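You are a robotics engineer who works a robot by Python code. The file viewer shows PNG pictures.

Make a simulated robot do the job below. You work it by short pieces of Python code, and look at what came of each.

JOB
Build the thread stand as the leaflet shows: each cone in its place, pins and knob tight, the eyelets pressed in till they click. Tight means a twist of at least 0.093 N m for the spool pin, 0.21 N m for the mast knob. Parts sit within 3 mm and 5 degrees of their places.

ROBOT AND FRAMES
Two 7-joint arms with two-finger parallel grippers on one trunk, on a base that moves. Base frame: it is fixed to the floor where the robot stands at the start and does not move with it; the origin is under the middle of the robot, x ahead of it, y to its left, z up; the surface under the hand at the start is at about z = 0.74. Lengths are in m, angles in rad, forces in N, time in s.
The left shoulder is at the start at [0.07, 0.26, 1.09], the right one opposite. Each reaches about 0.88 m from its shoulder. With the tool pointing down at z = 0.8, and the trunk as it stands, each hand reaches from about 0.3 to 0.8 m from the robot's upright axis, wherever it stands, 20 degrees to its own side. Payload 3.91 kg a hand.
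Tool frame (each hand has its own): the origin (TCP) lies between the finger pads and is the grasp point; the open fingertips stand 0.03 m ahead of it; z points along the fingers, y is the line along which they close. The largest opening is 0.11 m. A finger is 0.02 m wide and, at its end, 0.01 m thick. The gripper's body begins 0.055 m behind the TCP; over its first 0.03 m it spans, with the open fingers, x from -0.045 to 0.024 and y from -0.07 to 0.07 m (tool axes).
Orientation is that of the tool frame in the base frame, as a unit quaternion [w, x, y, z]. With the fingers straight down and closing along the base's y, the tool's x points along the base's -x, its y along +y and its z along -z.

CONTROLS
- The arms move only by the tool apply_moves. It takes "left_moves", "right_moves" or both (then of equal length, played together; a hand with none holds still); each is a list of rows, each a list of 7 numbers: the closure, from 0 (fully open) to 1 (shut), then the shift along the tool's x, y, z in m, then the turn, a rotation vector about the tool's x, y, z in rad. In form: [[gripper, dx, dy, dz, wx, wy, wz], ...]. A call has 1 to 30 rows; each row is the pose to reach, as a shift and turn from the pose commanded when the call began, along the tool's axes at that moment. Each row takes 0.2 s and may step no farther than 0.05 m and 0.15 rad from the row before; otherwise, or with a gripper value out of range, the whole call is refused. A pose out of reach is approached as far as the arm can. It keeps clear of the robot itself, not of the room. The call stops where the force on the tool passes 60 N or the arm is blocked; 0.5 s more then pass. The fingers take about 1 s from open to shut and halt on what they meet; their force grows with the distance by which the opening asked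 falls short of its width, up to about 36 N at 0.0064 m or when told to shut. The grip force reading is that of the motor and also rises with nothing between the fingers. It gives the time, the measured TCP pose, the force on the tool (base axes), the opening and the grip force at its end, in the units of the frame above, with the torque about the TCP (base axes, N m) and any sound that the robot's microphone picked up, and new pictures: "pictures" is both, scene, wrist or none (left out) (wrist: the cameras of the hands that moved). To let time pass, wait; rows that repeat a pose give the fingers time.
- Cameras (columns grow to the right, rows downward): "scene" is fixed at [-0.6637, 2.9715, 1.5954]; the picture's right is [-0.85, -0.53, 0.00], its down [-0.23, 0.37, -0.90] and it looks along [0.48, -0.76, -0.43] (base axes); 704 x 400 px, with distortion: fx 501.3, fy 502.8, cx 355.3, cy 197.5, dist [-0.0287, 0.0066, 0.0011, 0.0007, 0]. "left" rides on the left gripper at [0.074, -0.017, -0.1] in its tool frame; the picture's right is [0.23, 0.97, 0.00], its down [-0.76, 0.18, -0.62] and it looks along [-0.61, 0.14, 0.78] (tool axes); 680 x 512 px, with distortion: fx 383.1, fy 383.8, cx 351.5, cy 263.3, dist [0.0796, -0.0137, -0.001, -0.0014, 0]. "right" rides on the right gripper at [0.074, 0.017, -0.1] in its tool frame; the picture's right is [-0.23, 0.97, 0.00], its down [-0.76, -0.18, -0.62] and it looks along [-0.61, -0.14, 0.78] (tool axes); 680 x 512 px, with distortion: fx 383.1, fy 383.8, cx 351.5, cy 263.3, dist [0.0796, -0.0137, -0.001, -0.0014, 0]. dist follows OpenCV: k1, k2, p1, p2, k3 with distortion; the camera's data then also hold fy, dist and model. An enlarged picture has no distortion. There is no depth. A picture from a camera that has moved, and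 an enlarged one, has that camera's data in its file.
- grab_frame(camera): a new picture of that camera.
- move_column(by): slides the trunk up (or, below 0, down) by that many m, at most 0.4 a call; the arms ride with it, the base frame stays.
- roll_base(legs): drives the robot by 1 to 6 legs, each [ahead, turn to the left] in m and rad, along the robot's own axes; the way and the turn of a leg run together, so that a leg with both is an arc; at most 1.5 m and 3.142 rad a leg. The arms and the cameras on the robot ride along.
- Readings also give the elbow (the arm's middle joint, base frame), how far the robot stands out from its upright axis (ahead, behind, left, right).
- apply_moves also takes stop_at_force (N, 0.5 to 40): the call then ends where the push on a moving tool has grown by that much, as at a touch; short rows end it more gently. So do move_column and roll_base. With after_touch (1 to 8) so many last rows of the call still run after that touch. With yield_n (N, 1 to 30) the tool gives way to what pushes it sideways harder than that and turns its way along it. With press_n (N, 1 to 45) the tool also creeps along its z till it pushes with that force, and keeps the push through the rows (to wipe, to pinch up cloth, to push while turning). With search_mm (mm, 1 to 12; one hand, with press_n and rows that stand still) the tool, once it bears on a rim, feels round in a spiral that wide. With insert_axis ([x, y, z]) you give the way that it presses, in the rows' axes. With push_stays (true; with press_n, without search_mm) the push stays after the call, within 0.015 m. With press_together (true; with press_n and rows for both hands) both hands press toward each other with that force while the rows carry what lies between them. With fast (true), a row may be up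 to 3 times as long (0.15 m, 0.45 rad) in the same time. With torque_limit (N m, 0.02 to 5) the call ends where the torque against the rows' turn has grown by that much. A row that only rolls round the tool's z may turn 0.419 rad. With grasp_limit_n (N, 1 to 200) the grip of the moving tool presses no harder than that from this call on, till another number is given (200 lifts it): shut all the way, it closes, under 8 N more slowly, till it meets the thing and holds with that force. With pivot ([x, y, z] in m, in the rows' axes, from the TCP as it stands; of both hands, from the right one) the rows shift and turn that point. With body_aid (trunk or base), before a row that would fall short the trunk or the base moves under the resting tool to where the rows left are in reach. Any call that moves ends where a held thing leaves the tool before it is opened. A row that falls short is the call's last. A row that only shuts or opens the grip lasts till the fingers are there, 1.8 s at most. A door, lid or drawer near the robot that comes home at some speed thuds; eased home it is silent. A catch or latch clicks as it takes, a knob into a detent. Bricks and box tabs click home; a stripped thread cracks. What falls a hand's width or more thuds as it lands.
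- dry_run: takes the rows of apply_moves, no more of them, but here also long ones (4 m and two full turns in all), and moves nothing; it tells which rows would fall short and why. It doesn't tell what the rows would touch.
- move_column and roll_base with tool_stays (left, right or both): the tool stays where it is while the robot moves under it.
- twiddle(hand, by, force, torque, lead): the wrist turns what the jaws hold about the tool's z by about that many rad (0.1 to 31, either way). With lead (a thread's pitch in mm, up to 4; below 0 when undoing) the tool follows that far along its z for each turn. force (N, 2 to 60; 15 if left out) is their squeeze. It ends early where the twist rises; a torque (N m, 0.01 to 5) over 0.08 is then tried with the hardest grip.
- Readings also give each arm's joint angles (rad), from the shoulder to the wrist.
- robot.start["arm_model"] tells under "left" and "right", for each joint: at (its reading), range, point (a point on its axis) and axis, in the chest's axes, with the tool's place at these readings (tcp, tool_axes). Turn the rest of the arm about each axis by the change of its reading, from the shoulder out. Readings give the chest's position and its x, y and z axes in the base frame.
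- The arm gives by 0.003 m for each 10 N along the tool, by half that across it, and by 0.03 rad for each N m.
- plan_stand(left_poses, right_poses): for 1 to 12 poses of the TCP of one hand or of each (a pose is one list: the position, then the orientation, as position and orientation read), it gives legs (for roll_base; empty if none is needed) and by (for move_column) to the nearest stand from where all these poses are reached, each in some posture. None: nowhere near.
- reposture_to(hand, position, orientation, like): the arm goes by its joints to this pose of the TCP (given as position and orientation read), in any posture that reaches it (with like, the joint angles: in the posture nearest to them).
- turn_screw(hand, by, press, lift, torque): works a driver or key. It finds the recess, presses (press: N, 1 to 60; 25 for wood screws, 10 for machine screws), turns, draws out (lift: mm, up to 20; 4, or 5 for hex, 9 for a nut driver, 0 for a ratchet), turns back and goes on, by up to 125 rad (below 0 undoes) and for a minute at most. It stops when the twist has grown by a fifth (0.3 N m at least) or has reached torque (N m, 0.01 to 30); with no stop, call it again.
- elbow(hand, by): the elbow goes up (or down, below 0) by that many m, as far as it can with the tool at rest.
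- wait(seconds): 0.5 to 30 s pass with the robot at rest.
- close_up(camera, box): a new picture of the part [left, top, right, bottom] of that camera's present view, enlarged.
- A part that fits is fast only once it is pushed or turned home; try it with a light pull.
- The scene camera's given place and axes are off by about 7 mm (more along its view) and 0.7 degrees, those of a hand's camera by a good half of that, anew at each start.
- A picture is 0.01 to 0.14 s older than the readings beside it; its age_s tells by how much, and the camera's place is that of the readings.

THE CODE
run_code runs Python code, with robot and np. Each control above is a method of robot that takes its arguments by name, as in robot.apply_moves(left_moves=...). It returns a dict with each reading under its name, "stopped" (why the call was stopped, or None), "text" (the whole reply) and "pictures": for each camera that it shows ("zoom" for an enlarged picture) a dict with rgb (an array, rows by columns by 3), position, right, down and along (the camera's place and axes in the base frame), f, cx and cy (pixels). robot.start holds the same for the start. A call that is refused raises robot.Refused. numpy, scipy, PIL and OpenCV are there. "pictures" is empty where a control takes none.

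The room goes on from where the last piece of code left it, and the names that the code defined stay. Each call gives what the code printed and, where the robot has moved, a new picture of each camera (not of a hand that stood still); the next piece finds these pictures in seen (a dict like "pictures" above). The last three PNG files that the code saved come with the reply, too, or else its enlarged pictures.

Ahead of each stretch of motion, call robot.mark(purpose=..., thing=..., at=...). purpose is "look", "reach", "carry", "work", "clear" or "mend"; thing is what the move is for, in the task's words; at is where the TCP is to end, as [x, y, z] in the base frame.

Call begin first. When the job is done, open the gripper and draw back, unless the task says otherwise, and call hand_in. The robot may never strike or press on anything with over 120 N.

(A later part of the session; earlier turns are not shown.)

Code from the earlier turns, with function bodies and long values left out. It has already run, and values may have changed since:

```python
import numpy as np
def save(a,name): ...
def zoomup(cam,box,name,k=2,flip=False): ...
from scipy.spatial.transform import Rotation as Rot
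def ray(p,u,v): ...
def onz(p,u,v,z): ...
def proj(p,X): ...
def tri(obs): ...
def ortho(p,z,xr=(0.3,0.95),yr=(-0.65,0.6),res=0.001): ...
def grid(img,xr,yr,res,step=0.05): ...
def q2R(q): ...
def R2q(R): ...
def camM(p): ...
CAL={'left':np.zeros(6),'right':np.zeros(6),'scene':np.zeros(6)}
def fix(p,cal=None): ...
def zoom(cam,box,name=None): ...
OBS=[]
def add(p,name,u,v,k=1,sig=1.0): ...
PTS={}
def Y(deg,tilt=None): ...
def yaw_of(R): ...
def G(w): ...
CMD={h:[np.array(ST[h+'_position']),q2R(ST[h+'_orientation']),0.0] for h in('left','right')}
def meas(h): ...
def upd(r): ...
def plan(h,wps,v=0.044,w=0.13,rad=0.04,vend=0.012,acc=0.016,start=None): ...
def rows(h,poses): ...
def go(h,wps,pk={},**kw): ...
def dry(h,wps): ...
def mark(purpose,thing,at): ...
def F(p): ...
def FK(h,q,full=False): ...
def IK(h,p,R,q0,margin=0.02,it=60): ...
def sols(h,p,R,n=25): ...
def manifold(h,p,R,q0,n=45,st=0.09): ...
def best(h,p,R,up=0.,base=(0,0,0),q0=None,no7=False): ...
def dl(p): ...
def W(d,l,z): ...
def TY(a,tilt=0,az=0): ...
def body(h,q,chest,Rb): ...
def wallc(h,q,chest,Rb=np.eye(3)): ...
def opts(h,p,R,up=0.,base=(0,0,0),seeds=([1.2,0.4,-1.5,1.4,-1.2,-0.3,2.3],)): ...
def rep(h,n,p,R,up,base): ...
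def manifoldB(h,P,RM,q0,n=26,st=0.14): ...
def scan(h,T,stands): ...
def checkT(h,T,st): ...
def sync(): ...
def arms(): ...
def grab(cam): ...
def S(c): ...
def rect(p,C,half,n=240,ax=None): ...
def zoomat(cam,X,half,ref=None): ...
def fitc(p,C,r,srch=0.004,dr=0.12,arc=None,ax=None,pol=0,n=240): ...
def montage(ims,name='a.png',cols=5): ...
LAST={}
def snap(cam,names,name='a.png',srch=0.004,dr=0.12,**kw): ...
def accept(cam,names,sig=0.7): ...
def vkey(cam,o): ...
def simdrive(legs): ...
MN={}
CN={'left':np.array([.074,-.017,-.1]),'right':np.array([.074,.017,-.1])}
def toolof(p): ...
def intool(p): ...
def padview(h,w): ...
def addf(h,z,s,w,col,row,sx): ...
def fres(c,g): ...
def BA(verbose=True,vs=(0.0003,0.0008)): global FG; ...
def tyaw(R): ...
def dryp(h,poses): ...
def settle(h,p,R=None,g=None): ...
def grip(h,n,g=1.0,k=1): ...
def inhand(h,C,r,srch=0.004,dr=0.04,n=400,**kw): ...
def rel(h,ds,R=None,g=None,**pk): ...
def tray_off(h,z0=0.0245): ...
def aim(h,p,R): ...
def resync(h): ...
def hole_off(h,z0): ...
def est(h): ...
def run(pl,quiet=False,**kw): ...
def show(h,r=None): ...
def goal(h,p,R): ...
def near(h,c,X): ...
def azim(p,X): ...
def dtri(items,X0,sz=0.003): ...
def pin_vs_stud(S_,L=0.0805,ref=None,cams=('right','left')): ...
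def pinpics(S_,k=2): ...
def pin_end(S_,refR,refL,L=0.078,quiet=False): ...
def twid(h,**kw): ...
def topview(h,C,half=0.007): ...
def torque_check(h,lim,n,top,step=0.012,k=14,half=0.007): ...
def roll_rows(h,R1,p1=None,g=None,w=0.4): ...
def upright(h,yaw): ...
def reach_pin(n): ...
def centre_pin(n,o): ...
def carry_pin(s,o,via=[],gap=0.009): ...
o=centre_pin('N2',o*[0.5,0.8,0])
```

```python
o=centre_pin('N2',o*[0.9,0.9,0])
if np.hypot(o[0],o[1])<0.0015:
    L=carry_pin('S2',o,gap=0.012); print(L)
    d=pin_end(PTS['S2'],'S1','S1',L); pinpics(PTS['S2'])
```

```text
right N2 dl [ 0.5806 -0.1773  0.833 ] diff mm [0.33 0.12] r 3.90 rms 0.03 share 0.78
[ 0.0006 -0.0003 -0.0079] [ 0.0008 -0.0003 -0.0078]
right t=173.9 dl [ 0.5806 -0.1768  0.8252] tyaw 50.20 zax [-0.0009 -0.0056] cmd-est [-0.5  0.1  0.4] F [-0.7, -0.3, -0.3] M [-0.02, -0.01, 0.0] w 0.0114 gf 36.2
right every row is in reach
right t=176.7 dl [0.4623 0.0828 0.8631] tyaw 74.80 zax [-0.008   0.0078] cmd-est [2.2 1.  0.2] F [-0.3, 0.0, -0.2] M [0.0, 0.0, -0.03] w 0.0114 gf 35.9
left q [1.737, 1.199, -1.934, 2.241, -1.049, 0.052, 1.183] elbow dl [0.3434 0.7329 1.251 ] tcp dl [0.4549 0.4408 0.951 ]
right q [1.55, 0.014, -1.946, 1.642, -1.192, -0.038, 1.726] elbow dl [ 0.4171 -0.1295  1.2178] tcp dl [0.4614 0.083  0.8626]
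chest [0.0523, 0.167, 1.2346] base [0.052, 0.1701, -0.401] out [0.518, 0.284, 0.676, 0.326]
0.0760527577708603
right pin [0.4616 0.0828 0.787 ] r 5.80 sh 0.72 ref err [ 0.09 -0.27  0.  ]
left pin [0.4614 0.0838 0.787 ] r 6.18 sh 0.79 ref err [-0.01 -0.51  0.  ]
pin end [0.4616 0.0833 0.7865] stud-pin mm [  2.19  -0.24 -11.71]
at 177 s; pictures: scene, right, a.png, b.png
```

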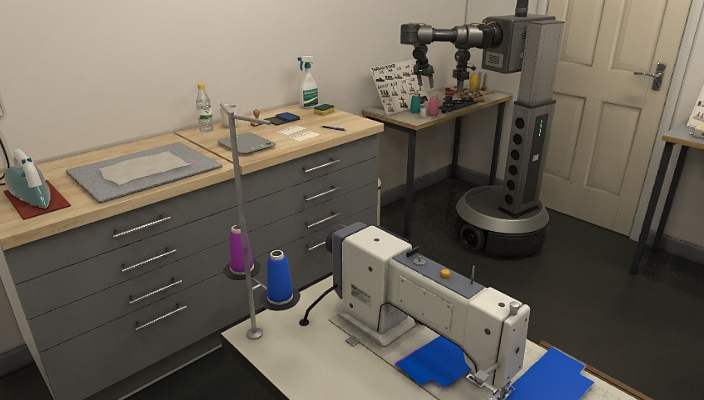

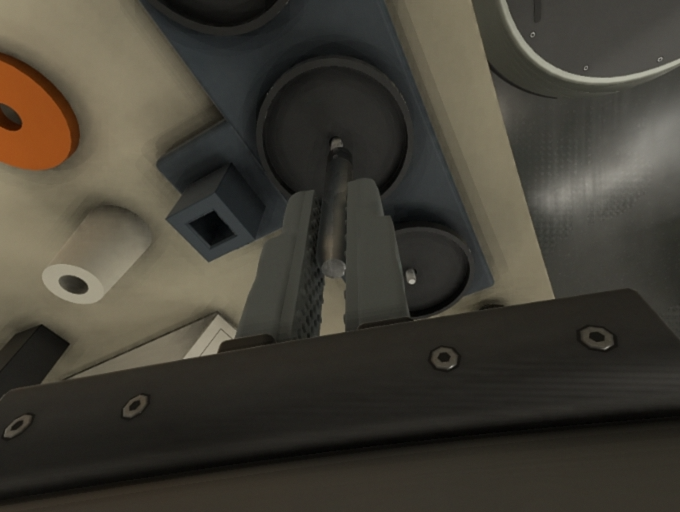

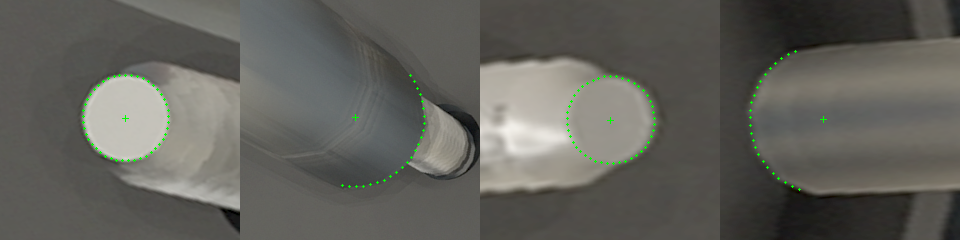

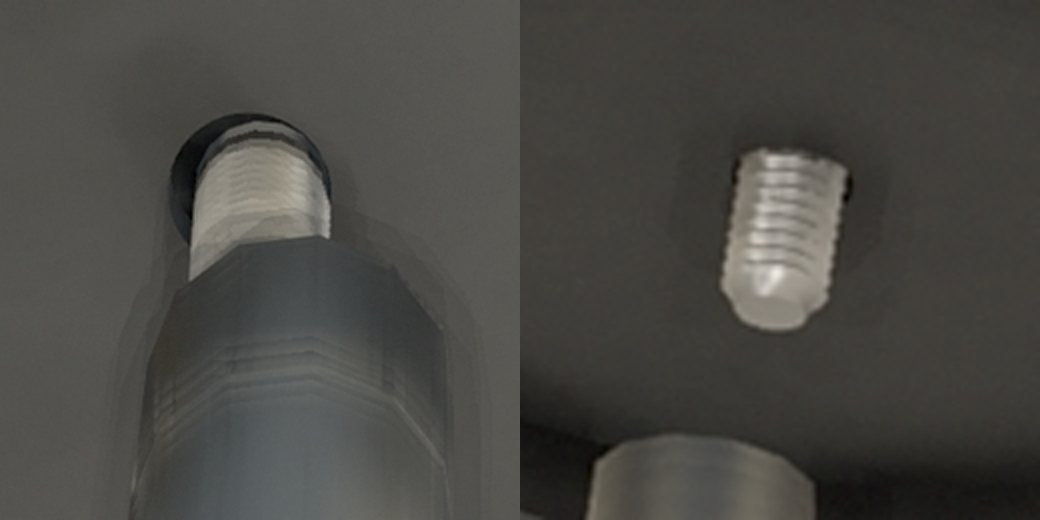

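```python
def lower(h,d,depth,force=3,keep=0.35,v=0.004,tilt=0.4,first=0.4):
    """d: wanted lateral shift of the part; the arm's lag is expected to fade to the share keep"""
    pe,Re=est(h); p0,R0_,g=CMD[h]; lag=p0-pe; dd=(np.array(d)-(1-keep)*lag)*[1,1,0]
    R1=Rot.from_rotvec(tilt*(Rot.align_vectors([[0,0,-1.]],[Re.apply([0,0,1.])])[0]).as_rotvec())*R0_ if tilt else R0_
    r=run({h:plan(h,[(p0+dd-[0,0,depth*first],R1),(p0+dd-[0,0,depth],)],v=v,rad=0.002,vend=0.003)},stop_at_force=force)
    print('went',np.round(dl(est(h)[0]-pe)*1000,1)); return r
mark('carry','spool pin',est('right')[0]+d-[0,0,0.005])
r=lower('right',d-W(0.0004,-0.0004,0),0.019,first=0.25)
d=pin_end(PTS['S2'],'S1','S1',L); pinpics(PTS['S2'])
```

```text
right t=178.4 dl [0.4634 0.0839 0.8477] tyaw 74.74 zax [-0.0017  0.0014] cmd-est [0. 0. 0.] F [-1.8, 0.0, 0.8] M [-0.01, 0.03, 0.01] w 0.0114 gf 36.1
    stopped in row 5 (right hand): the force on the tool changed by as much as was asked; the commanded pose now lies on the row's line, as far along as the tool got
went [  1.1   1.2 -15.4]
right pin [0.4626 0.0835 0.7717] r 5.83 sh 0.79 ref err [-0.66  2.01  0.  ]
left pin [0.4635 0.0861 0.7717] r 5.86 sh 0.53 ref err [ 0.04 -0.52  0.  ]
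pin end [0.4637 0.0823 0.7694] stud-pin mm [0.03 0.67 5.48]
at 178 s; pictures: scene, right, a.png, b.png
```

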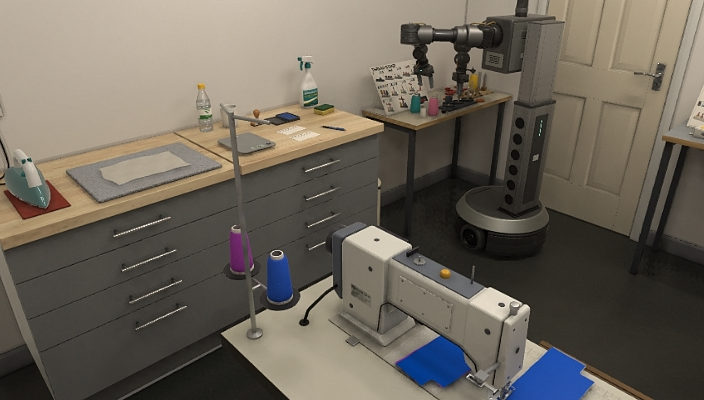

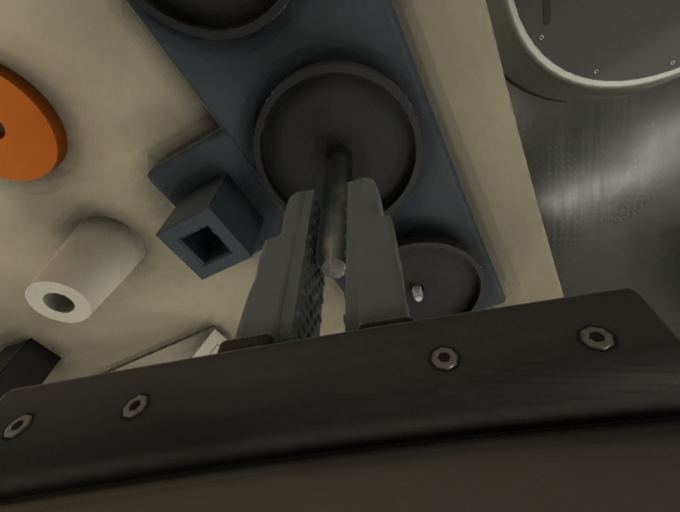

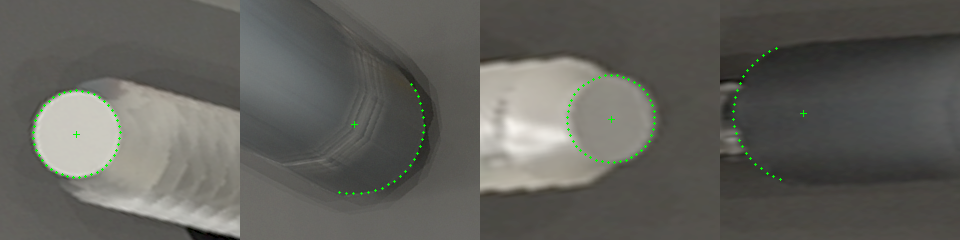

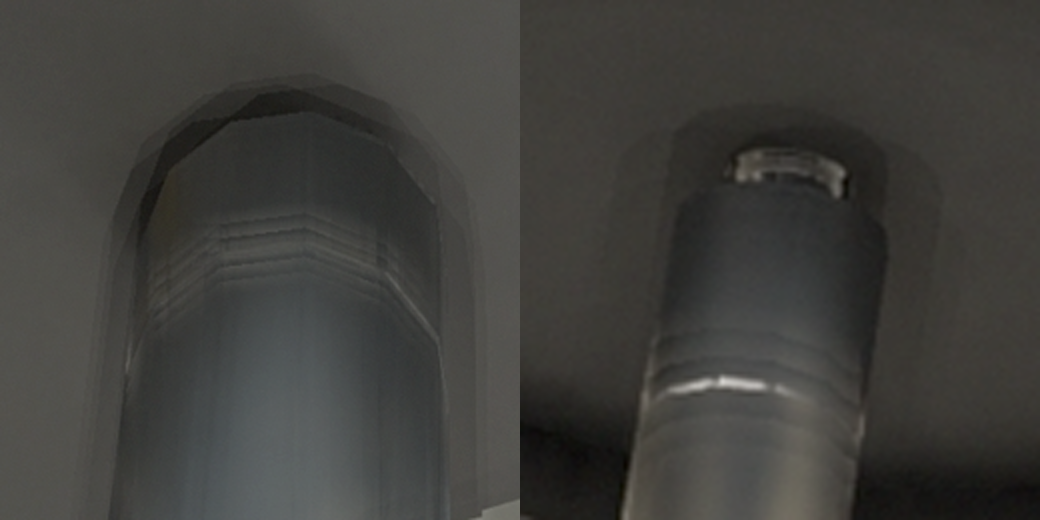

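```python
z0=est('right')[0][2]
mark('work','spool pin',est('right')[0]-[0,0,0.004])
r=twid('right',by=31,force=15,torque=0.15,lead=1.0); arms()
print('went down',z0-est('right')[0][2]); pinpics(PTS['S2'])
```

```text
right t=242.0 dl [0.4636 0.084  0.8424] tyaw 14.28 zax [-0.0024 -0.003 ] cmd-est [0. 0. 0.] F [-0.2, 0.5, 0.3] M [0.01, 0.0, -0.01] w 0.0199 gf 0.0
    fingers rolled: 19.897
    strokes: 7
left q [1.738, 1.199, -1.934, 2.241, -1.051, 0.054, 1.185] elbow dl [0.3434 0.7329 1.251 ] tcp dl [0.4548 0.4406 0.951 ]
right q [1.33, 0.044, -1.667, 1.543, -1.461, -0.237, 2.655] elbow dl [ 0.4039 -0.1381  1.1415] tcp dl [0.4633 0.0829 0.8421]
chest [0.0536, 0.1673, 1.2346] base [0.0519, 0.1701, -0.401] out [0.532, 0.284, 0.676, 0.323]
went down 0.005269811865010854
at 242 s; pictures: scene, right, b.png
```

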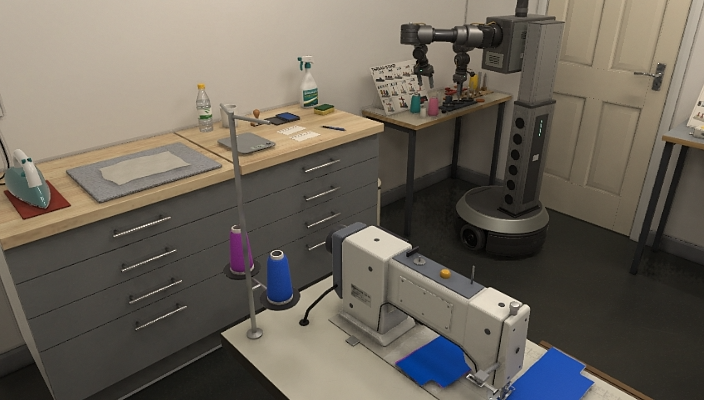

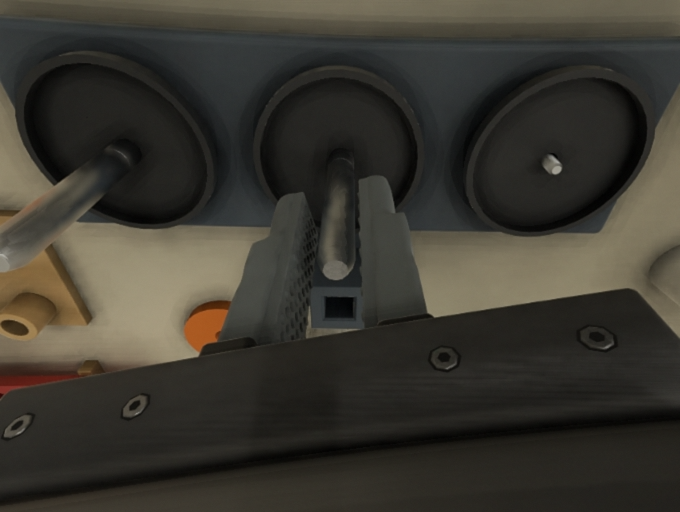

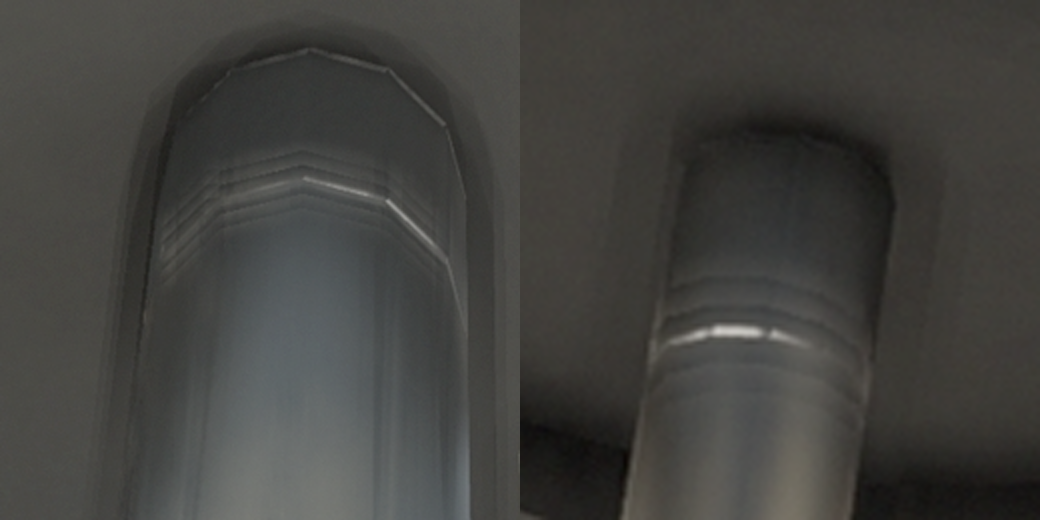

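```python
snap('right',['S1'],'c.png',srch=0.003,dr=0.05); accept('right',['S1'])
zsock=zoom('right',[290,265,390,340],'c.png')
top2=PTS['S2']*[1,1,0]+[0,0,0.8497]; a=topview('right',top2)
r=twid('right',by=9,force=36,torque=0.14,lead=1.0); arms(); print(r['stopped'])
montage([a,topview('right',top2)],'a.png'); pinpics(PTS['S2'])
```

```text
right S1 dl [0.464  0.1842 0.7748] diff mm [-0.28  1.2 ] r 1.98 rms 0.01 share 1.00
right t=273.8 dl [0.4637 0.0835 0.842 ] tyaw 104.53 zax [ 0.001  -0.0047] cmd-est [0. 0. 0.] F [-0.4, 0.1, -0.4] M [-0.02, 0.0, 0.03] w 0.0191 gf 0.2
    fingers rolled: 5.428
    strokes: 4
    stopped: the twist at the wrist rose to the torque asked for
left q [1.738, 1.199, -1.934, 2.241, -1.051, 0.054, 1.185] elbow dl [0.3434 0.7329 1.251 ] tcp dl [0.4548 0.4406 0.9509]
right q [1.375, 0.033, -1.747, 1.552, -1.389, -0.195, 1.103] elbow dl [ 0.4082 -0.135   1.1556] tcp dl [0.4634 0.0839 0.8404]
chest [0.0537, 0.1673, 1.2346] base [0.052, 0.1701, -0.401] out [0.527, 0.284, 0.676, 0.323]
the twist at the wrist rose to the torque asked for
at 274 s; pictures: scene, right, c.png, a.png, b.png
```

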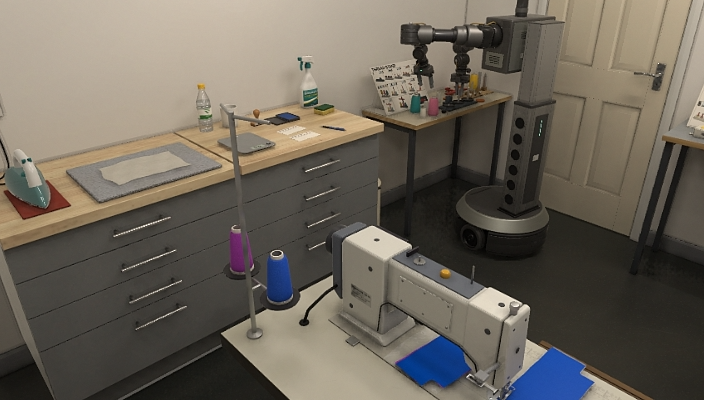

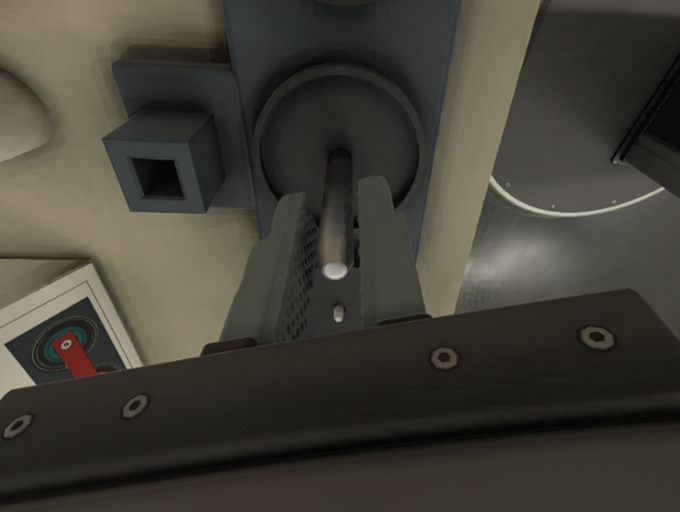

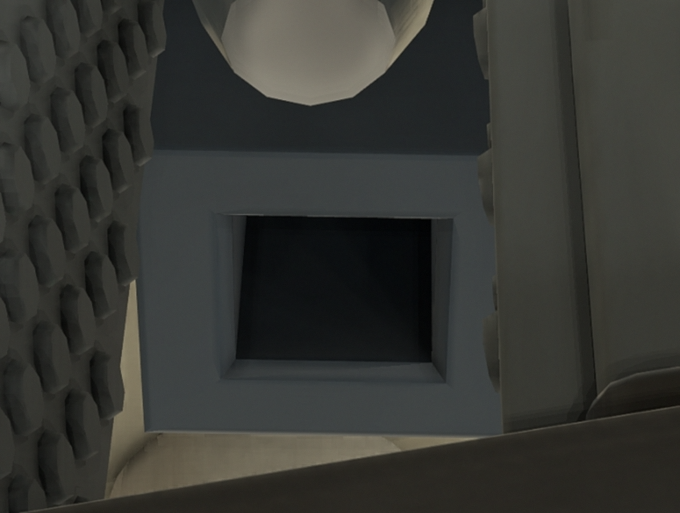

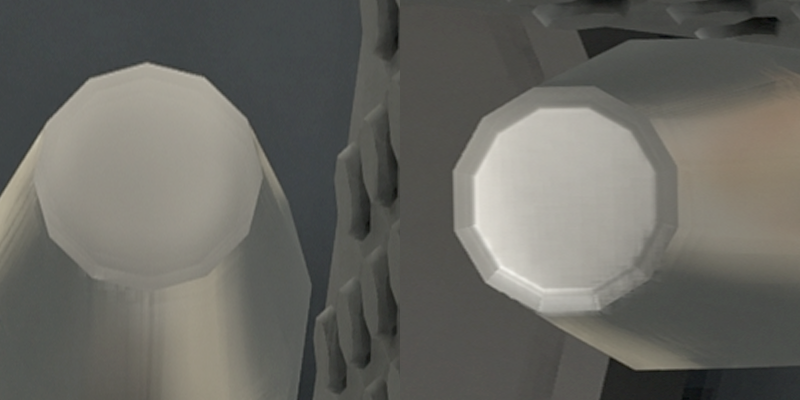

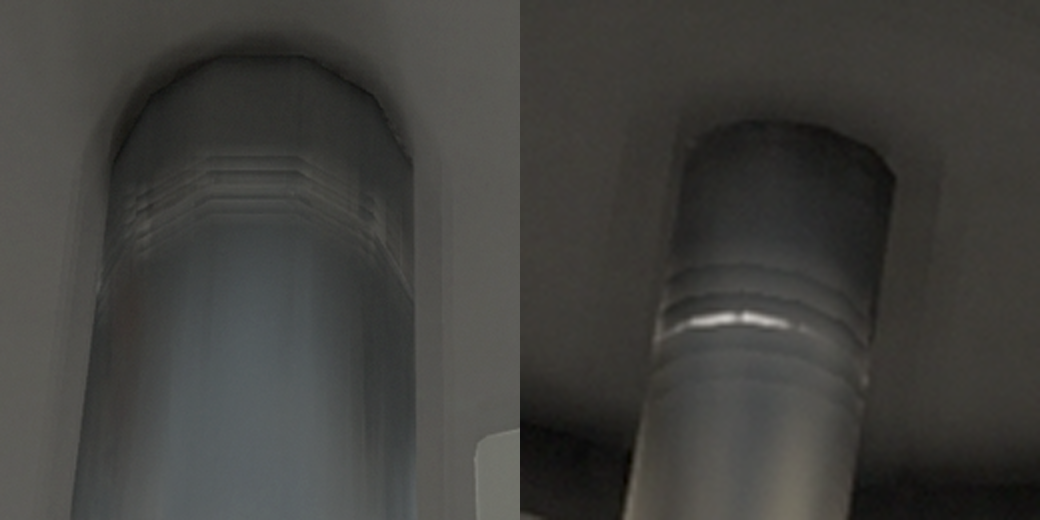

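```python
zsock2=zoom('right',[95,110,235,215],'c.png')
def reach_pin(n):
    N=PTS[n]; p0,R0_,g=CMD['right']; Ru=upright('right',50); e0=W(-0.0002,0.0004,-0.0005)
    st=(p0,R0_,G(0.026))
    pl=plan('right',[(p0*[1,1,0]+[0,0,0.915],None,G(0.026)),(N*[1,1,0]+[0,0,0.91]+e0,Ru),(N+[0,0,0.015]+e0,)],rad=0.03,v=0.04,vend=0.03)
    pl+=plan('right',[(N+[0,0,-0.006]+e0,)],v=0.006,start=pl[-1])
    if not dryp('right',pl): return
    mark('reach','spool pin',pl[-1][0]); run({'right':pl}); arms()
    snap('right',[n],'a.png',srch=0.004,dr=0.05); o,Xt=near('right',LAST['right',n],N); print(o,Xt); accept('right',[n]); return o
o=reach_pin('N3')
```

```text
right every row is in reach
right t=277.5 dl [ 0.5787 -0.2347  0.8276] tyaw 50.30 zax [0.0003 0.0012] cmd-est [ 0.6  2.7 -1.1] F [0.0, -0.4, 0.6] M [0.0, 0.02, -0.02] w 0.0262 gf 0.0
left q [1.728, 1.197, -1.937, 2.238, -1.042, 0.045, 1.178] elbow dl [0.3402 0.7286 1.2533] tcp dl [0.4547 0.4405 0.951 ]
right q [1.478, 0.419, -2.03, 1.019, -1.096, 0.18, 1.196] elbow dl [ 0.3666 -0.2757  1.1897] tcp dl [ 0.5782 -0.2335  0.8264]
chest [0.0543, 0.1667, 1.2382] base [0.0519, 0.1701, -0.401] out [0.686, 0.284, 0.676, 0.47]
right N3 dl [ 0.5799 -0.2332  0.833 ] diff mm [ 0.42 -0.79] r 3.94 rms 0.03 share 0.83
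[-0.0019  0.0005 -0.0052] [-0.0023  0.0008 -0.0054]
at 278 s; pictures: scene, right, c.png, a.png
```

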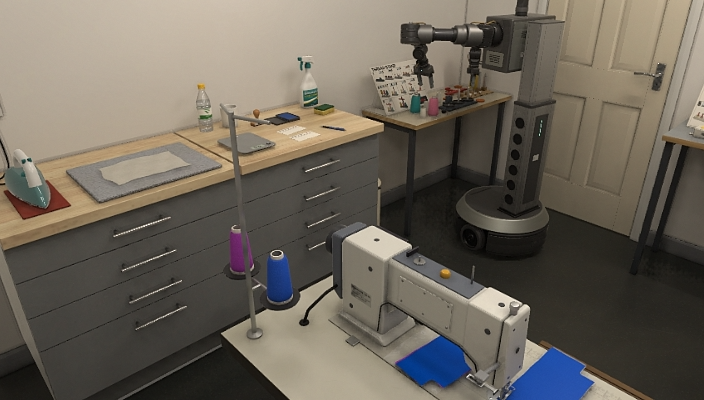

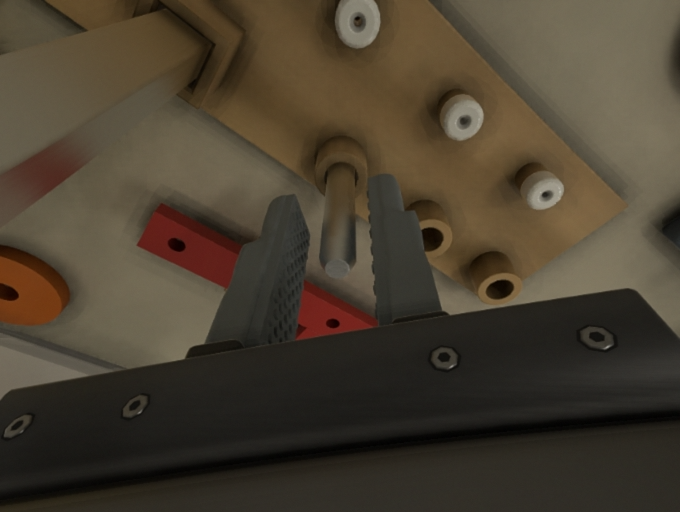

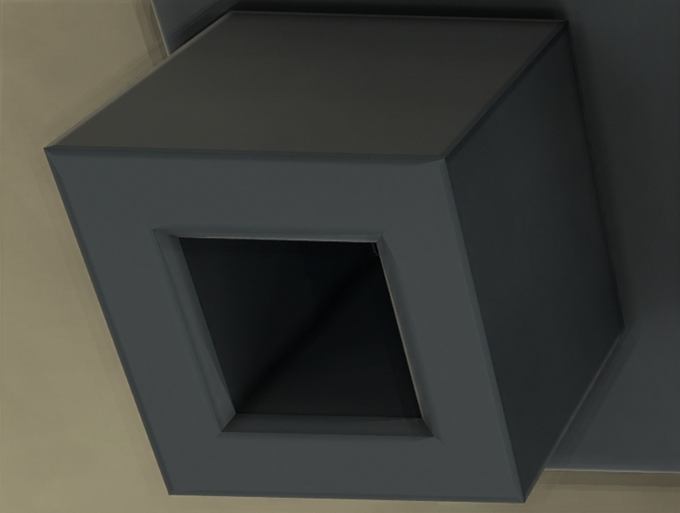

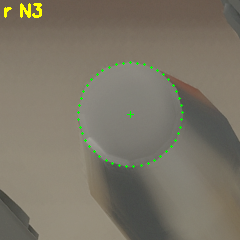

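```python
def lagfix(h,o,keep=0.2):
    pe,Re=est(h); lag=Re.inv().apply(CMD[h][0]-pe); return np.array(o)-(1-keep)*lag
o=centre_pin('N3',lagfix('right',o)); show('right')
```

```text
right N3 dl [ 0.5798 -0.2332  0.833 ] diff mm [ 0.33 -0.8 ] r 3.94 rms 0.03 share 0.80
[-0.0017  0.0009 -0.0053] [-0.002   0.0014 -0.0054]
right t=278.3 dl [ 0.5793 -0.2349  0.8276] tyaw 50.31 zax [0.0002 0.001 ] cmd-est [ 0.4  2.5 -1.1] F [1.2, -0.7, 0.0] M [-0.02, 0.02, -0.01] w 0.0221 gf 0.1
at 278 s; pictures: scene, right, a.png
```

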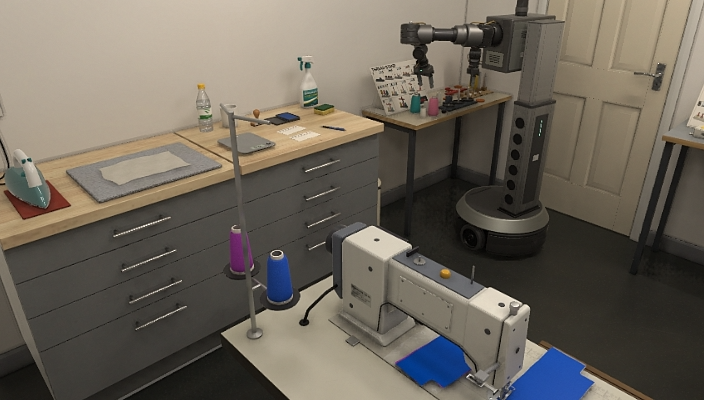

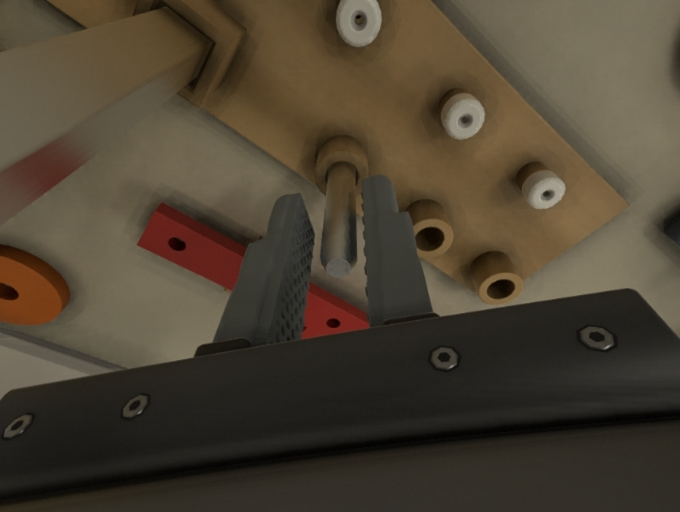

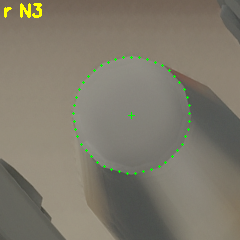

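```python
for n,(u,v) in {'E1':(546,194),'E2':(465,121),'E3':(359,18)}.items():
    PTS[n]=onz(F(S('right')),u,v,0.768); print(n,dl(PTS[n]))
ZE=[zoomat('right',PTS[n],0.012) for n in('E1','E2','E3')]
o=centre_pin('N3',o*0.55); show('right')
if np.hypot(o[0],o[1])<0.0015:
    L=carry_pin('S1',o,via=[(W(0.54,0.06,0.925),)],gap=0.012); print(L)
    eL_=W(0,-0.00052,0)
    d=pin_end(PTS['S1'],'S1','S1',L); pinpics(PTS['S1'])
```

```text
E1 [ 0.5304 -0.1531  0.768 ]
E2 [ 0.5297 -0.2075  0.768 ]
E3 [ 0.5284 -0.2632  0.768 ]
right N3 dl [ 0.5792 -0.2322  0.833 ] diff mm [-0.3   0.27] r 3.92 rms 0.03 share 0.79
[-0.0003  0.0002 -0.0058] [-0.0004 -0.0005 -0.006 ]
right t=279.3 dl [ 0.5788 -0.2324  0.827 ] tyaw 50.18 zax [-0.0005  0.001 ] cmd-est [ 1.1  1.  -0.5] F [0.5, -0.5, -0.1] M [-0.04, -0.01, 0.03] w 0.0202 gf 0.1
right t=279.9 dl [ 0.5789 -0.2323  0.827 ] tyaw 50.17 zax [-0.0008  0.0009] cmd-est [ 1.   1.  -0.5] F [-0.5, 0.5, -0.7] M [-0.02, 0.01, 0.02] w 0.0111 gf 35.7
right every row is in reach
right t=283.5 dl [0.4654 0.1845 0.8662] tyaw 74.58 zax [ 0.0035 -0.0038] cmd-est [-0.6 -1.7 -0.8] F [0.5, 0.4, 0.5] M [0.0, 0.01, -0.01] w 0.0111 gf 35.6
left q [1.721, 1.197, -1.941, 2.234, -1.037, 0.04, 1.173] elbow dl [0.3413 0.7313 1.2552] tcp dl [0.4548 0.4407 0.951 ]
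right q [1.576, -0.276, -2.018, 1.4, -1.133, 0.075, 1.798] elbow dl [ 0.4124 -0.0233  1.2307] tcp dl [0.4644 0.1844 0.8656]
chest [0.0525, 0.1674, 1.2415] base [0.052, 0.1701, -0.401] out [0.504, 0.284, 0.676, 0.33]
0.07815806097093103
right pin [0.466  0.1838 0.788 ] r 6.01 sh 0.72 ref err [-1.65 -2.53  0.  ]
left pin [0.4655 0.1828 0.788 ] r 6.02 sh 0.72 ref err [-0.03 -0.51  0.  ]
pin end [0.4663 0.1857 0.7898] stud-pin mm [ -1.99  -2.77 -14.95]
at 284 s; pictures: scene, right, a.png, b.png
```

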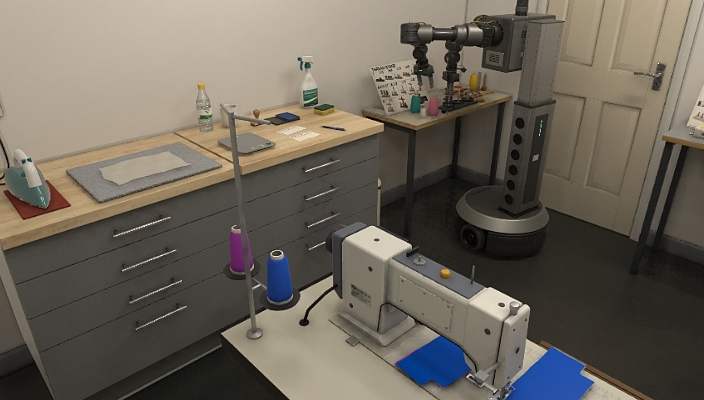

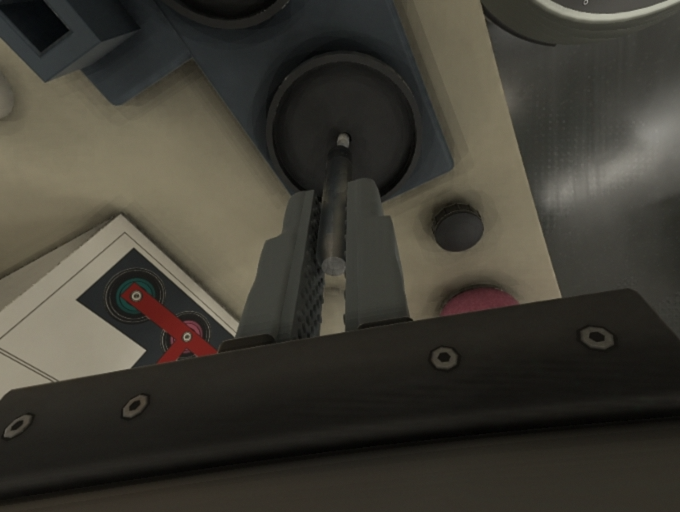

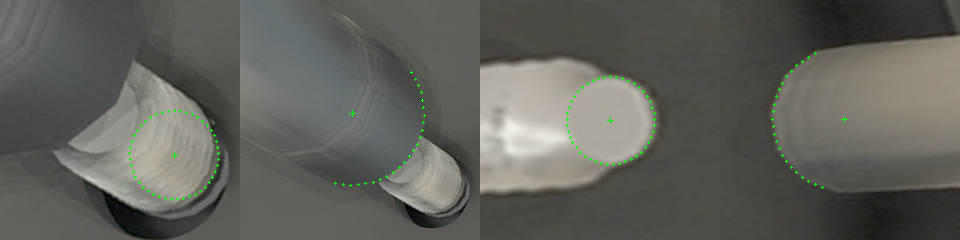

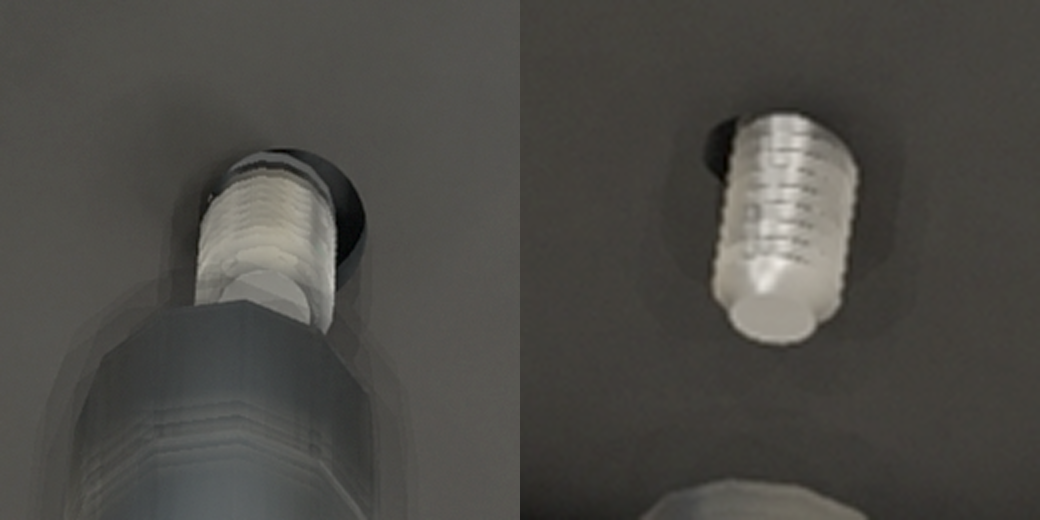

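```python
X=PTS['S1']; z=zoomat('right',X,0.007); a=azim(z,X); cs=fitc(z,X+W(0.0003,0.001,0),0.002,0.0008,0.03,arc=(a-70,a+70),pol=0); e=cs['C']-X; print(dl(e)*1000,cs['share'])
pe,Re=est('right'); B=pe+Re.apply([0,0,L]); items=[]
for cam,ee in(('right',e),('left',W(0,-0.0005,0))):
    z=zoomat(cam,B,0.012); a=azim(z,B); items.append((fitc(z,B,0.0059,0.003,0.02,arc=(a-70,a+70)),ee,1))
Xp=dtri(items,B); d=X-Xp; print(dl(Xp),dl(d)*1000); montage([cs['ov']],'a.png')
PTS['knob']=onz(F(S('right')),459,230,0.76); print(dl(PTS['knob'])); zk=zoom('right',[405,185,515,268],'b.png')
```

```text
[0.4253 1.1422 0.    ] 0.851063829787234
[0.4656 0.1828 0.7877] [ -1.3045   0.1299 -12.9082]
[0.4295 0.2719 0.76  ]
at 284 s; pictures: a.png, b.png
```

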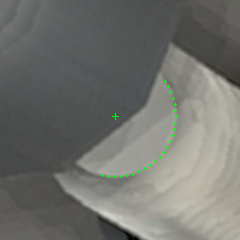

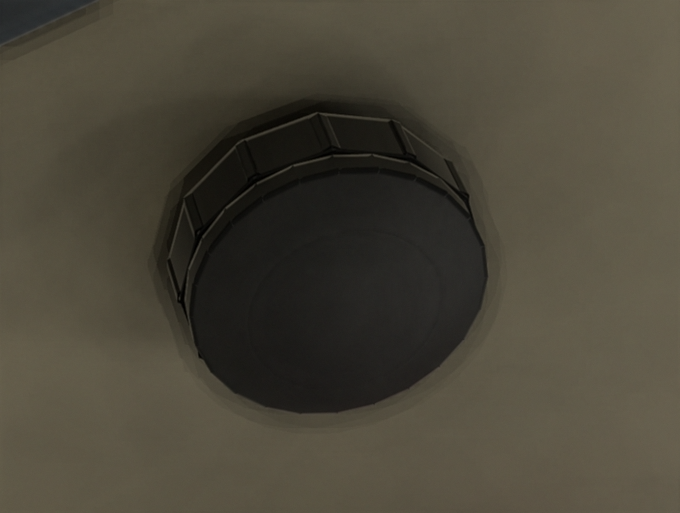

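```python
mark('carry','spool pin',est('right')[0]+d-[0,0,0.005])
r=lower('right',W(-0.0010,0.0001,0),0.020,keep=0.8,tilt=0,first=0.25)
pinpics(PTS['S1'])
```

```text
right t=285.4 dl [0.4642 0.1836 0.8481] tyaw 74.54 zax [ 0.0012 -0.0033] cmd-est [0. 0. 0.] F [0.1, -0.7, 0.3] M [0.04, 0.03, -0.01] w 0.0111 gf 36.1
    stopped in row 6 (right hand): the force on the tool changed by as much as was asked; the commanded pose now lies on the row's line, as far along as the tool got
went [ -1.2  -0.8 -18.1]
at 285 s; pictures: scene, right, b.png
```

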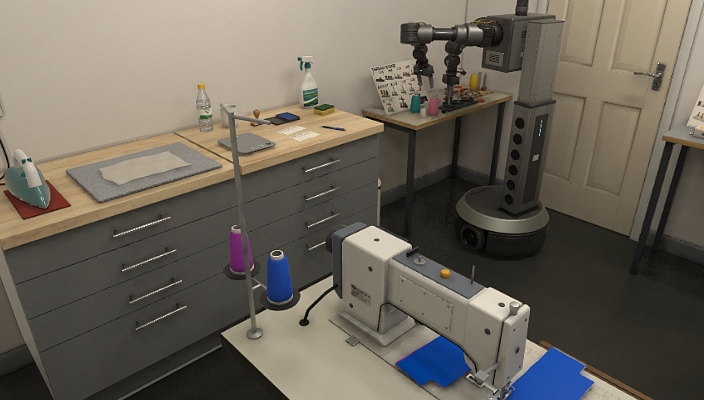

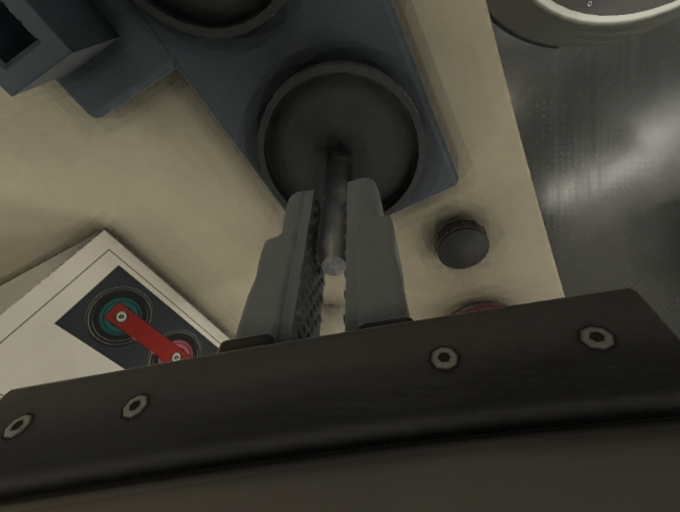

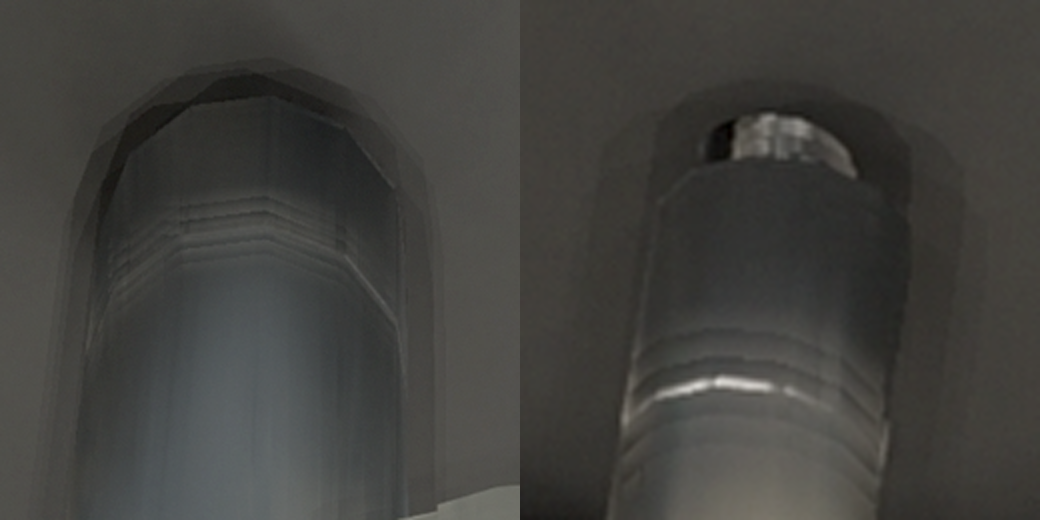

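```python
z0=est('right')[0][2]
mark('work','spool pin',est('right')[0]-[0,0,0.004])
r=twid('right',by=19,force=20,torque=0.14,lead=1.0)
if not r['stopped']: r=twid('right',by=12,force=36,torque=0.14,lead=1.0)
arms(); print(r['stopped'],'went down',z0-est('right')[0][2]); pinpics(PTS['S1'])
top1=PTS['S1']*[1,1,0]+[0,0,0.8497]; montage([topview('right',top1)],'a.png')
```

```text
right t=350.0 dl [0.4649 0.1838 0.8448] tyaw 65.50 zax [-0.     -0.0035] cmd-est [0. 0. 0.] F [-0.1, 0.0, 0.2] M [-0.02, 0.0, -0.01] w 0.0196 gf 0.0
    fingers rolled: 19.007
    strokes: 7
right t=383.2 dl [0.4643 0.1841 0.8447] tyaw 95.16 zax [ 0.0014 -0.0113] cmd-est [0. 0. 0.] F [-0.3, -0.5, 0.3] M [-0.02, 0.01, 0.0] w 0.0194 gf 0.1
    fingers rolled: 6.615
    strokes: 4
    stopped: the twist at the wrist rose to the torque asked for
left q [1.724, 1.197, -1.939, 2.236, -1.04, 0.042, 1.176] elbow dl [0.3425 0.7285 1.2542] tcp dl [0.4548 0.4407 0.9509]
right q [1.358, -0.236, -1.752, 1.279, -1.398, -0.164, 1.269] elbow dl [ 0.4051 -0.0343  1.1584] tcp dl [0.4639 0.1838 0.8438]
chest [0.0528, 0.1675, 1.2393] base [0.052, 0.1701, -0.401] out [0.508, 0.284, 0.676, 0.328]
the twist at the wrist rose to the torque asked for went down 0.003342158744725432
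at 383 s; pictures: scene, right, b.png, a.png
```

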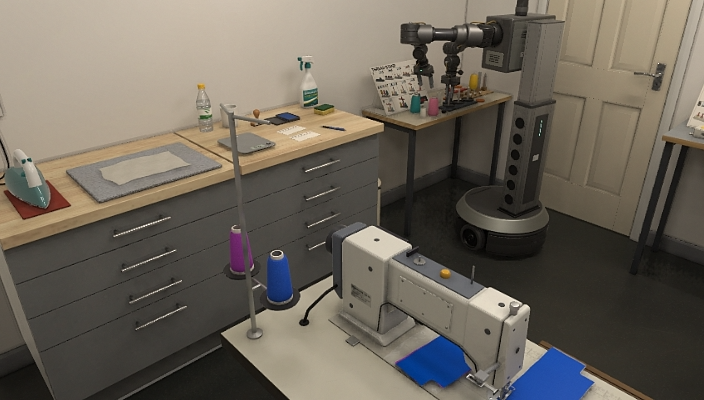

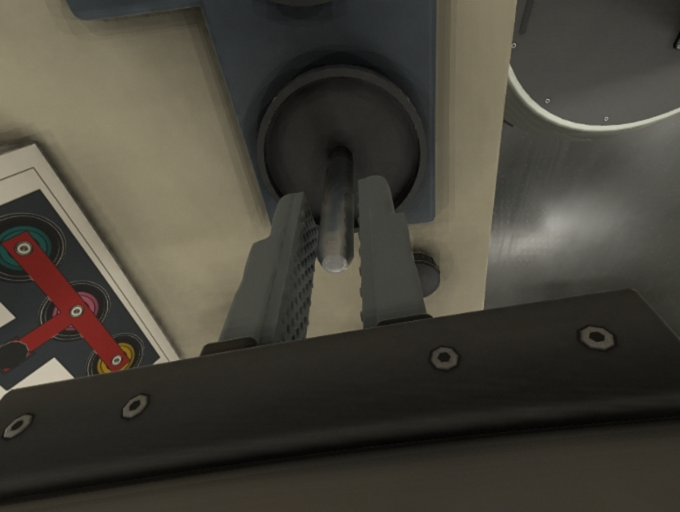

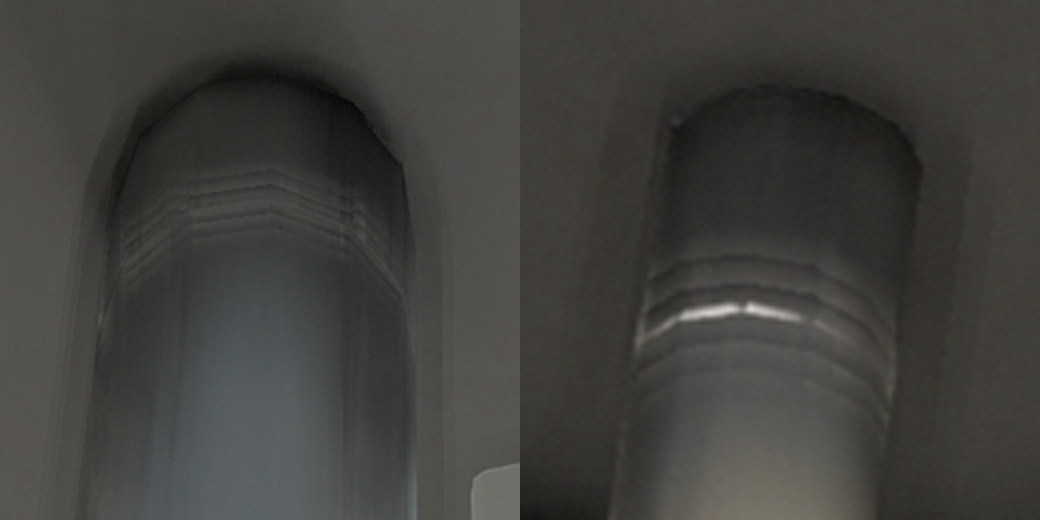

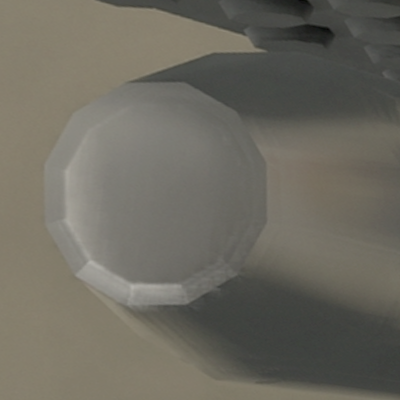

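```python
BA(verbose=['S1','S2','S3','P1','P2','P3','H1','H2','H3'],vs=(0.0005,0.0012))
TOP={i:PTS['S%d'%i]*[1,1,0]+[0,0,0.8497] for i in(1,2,3)}
def disc_off(h,r,z0,name='a.png',srch=0.006,arc=None):
    c=inhand(h,[0,0,z0],r,srch=srch,arc=arc); C=c['C']; o=F(intool(grab(h)))['position']; C2=o+(C-o)*r/c['r']
    print('in hand',np.round(C*1e3,2),'by size',np.round(C2*1e3,2),'share %.2f'%c['share']); montage([c['ov']],name); return (C+C2)/2
def reach_down(h,X,R,w,up=None,via=[],zup=0.91,slow=0.012,thing='',hover=0.06):
    p0,R0_,g=CMD[h]; X=np.array(X,float)
    wps=([(p0*[1,1,0]+[0,0,up],)] if up else [])+via+[(X*[1,1,0]+[0,0,max(zup,X[2]+hover)],R,G(w)),(X+[0,0,0.02],)]
    pl=plan(h,wps,rad=0.04,vend=0.03); pl+=plan(h,[(X,)],v=slow,start=pl[-1])
    if not dryp(h,pl): return False
    mark('reach',thing,X); run({h:pl}); return True
P=PTS['P1']
if reach_down('right',[P[0],P[1],0.7732],upright('right',75),0.076,up=0.91,zup=0.90,thing='orange pad'):
    arms(); o=disc_off('right',0.029,est('right')[0][2]-0.7496,arc=(-85,85))
```

```text
left [ 2.6   0.46  2.51 -1.3  -1.62  0.99] +- [0.2 0.3 0.6 1.  1.  1. ]
right [5.58 1.19 0.05 8.98 1.49 2.38] +- [0.3 0.4 0.6 1.5 1.2 0.9]
scene [-0.61 -2.71  2.05  1.61 -3.29 -4.35] +- [3.2 2.7 6.8 1.6 1.7 1.9]
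view rms [0.53 0.37 0.23 0.58 0.42 0.33] finger [ 9.7773  0.9188 30.3996] fres 0.80
H1 dl [0.4545 0.4472 0.7959] +- [0.4 0.4 0.6] s0.22 l1.08 l0.02 l0.01
H2 dl [0.5446 0.3043 0.7959] +- [0.4 0.3 0.6] s0.09 l0.28 l0.10 l0.06 l0.04
H3 dl [0.6261 0.074  0.7959] +- [0.4 0.3 0.6] s0.20 r0.33 r0.04 r0.05 l0.02 r0.02 r0.02 r0.04
P1 dl [ 0.6112 -0.0038  0.7498] +- [0.4 0.3 0.7] r0.32 r0.05 r0.00 r0.03 r0.03
P2 dl [ 0.7673 -0.3416  0.7498] +- [0.6 0.7 0.7] s0.06 r0.89 r0.05 r0.02
P3 dl [ 0.4361 -0.1275  0.7498] +- [0.5 0.7 0.7] s0.23 r0.01
S1 dl [0.4642 0.1831 0.7749] +- [0.3 0.3 0.5] s0.30 l0.02 r0.01 l0.01 l0.02 l0.04 r0.03
S2 dl [0.4637 0.0831 0.7748] +- [0.3 0.2 0.5] s0.35 l0.05 r0.04 l0.04 l0.01 r0.03
S3 dl [ 0.4632 -0.0169  0.7748] +- [0.3 0.3 0.5] s0.32 l0.03 r0.02 l0.05 r0.04
right every row is in reach
right t=386.2 dl [ 0.6126 -0.0045  0.7745] tyaw 75.20 zax [-0.002   0.0009] cmd-est [-1.4  0.7 -1.3] F [-0.5, 0.2, -0.5] M [-0.01, -0.04, 0.01] w 0.0764 gf 0.0
left q [1.742, 1.197, -1.95, 2.239, -1.038, 0.047, 1.18] elbow dl [0.3394 0.7309 1.2544] tcp dl [0.4548 0.4405 0.951 ]
right q [1.354, -0.143, -2.178, 0.616, -1.042, 0.318, 1.007] elbow dl [ 0.4055 -0.0716  1.1371] tcp dl [ 0.6136 -0.0042  0.7731]
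chest [0.0533, 0.1665, 1.2363] base [0.052, 0.1701, -0.401] out [0.68, 0.284, 0.676, 0.324]
in hand [ 0.53  1.38 24.89] by size [-0.05  1.21 25.9 ] share 1.00
at 386 s; pictures: scene, right, a.png
```

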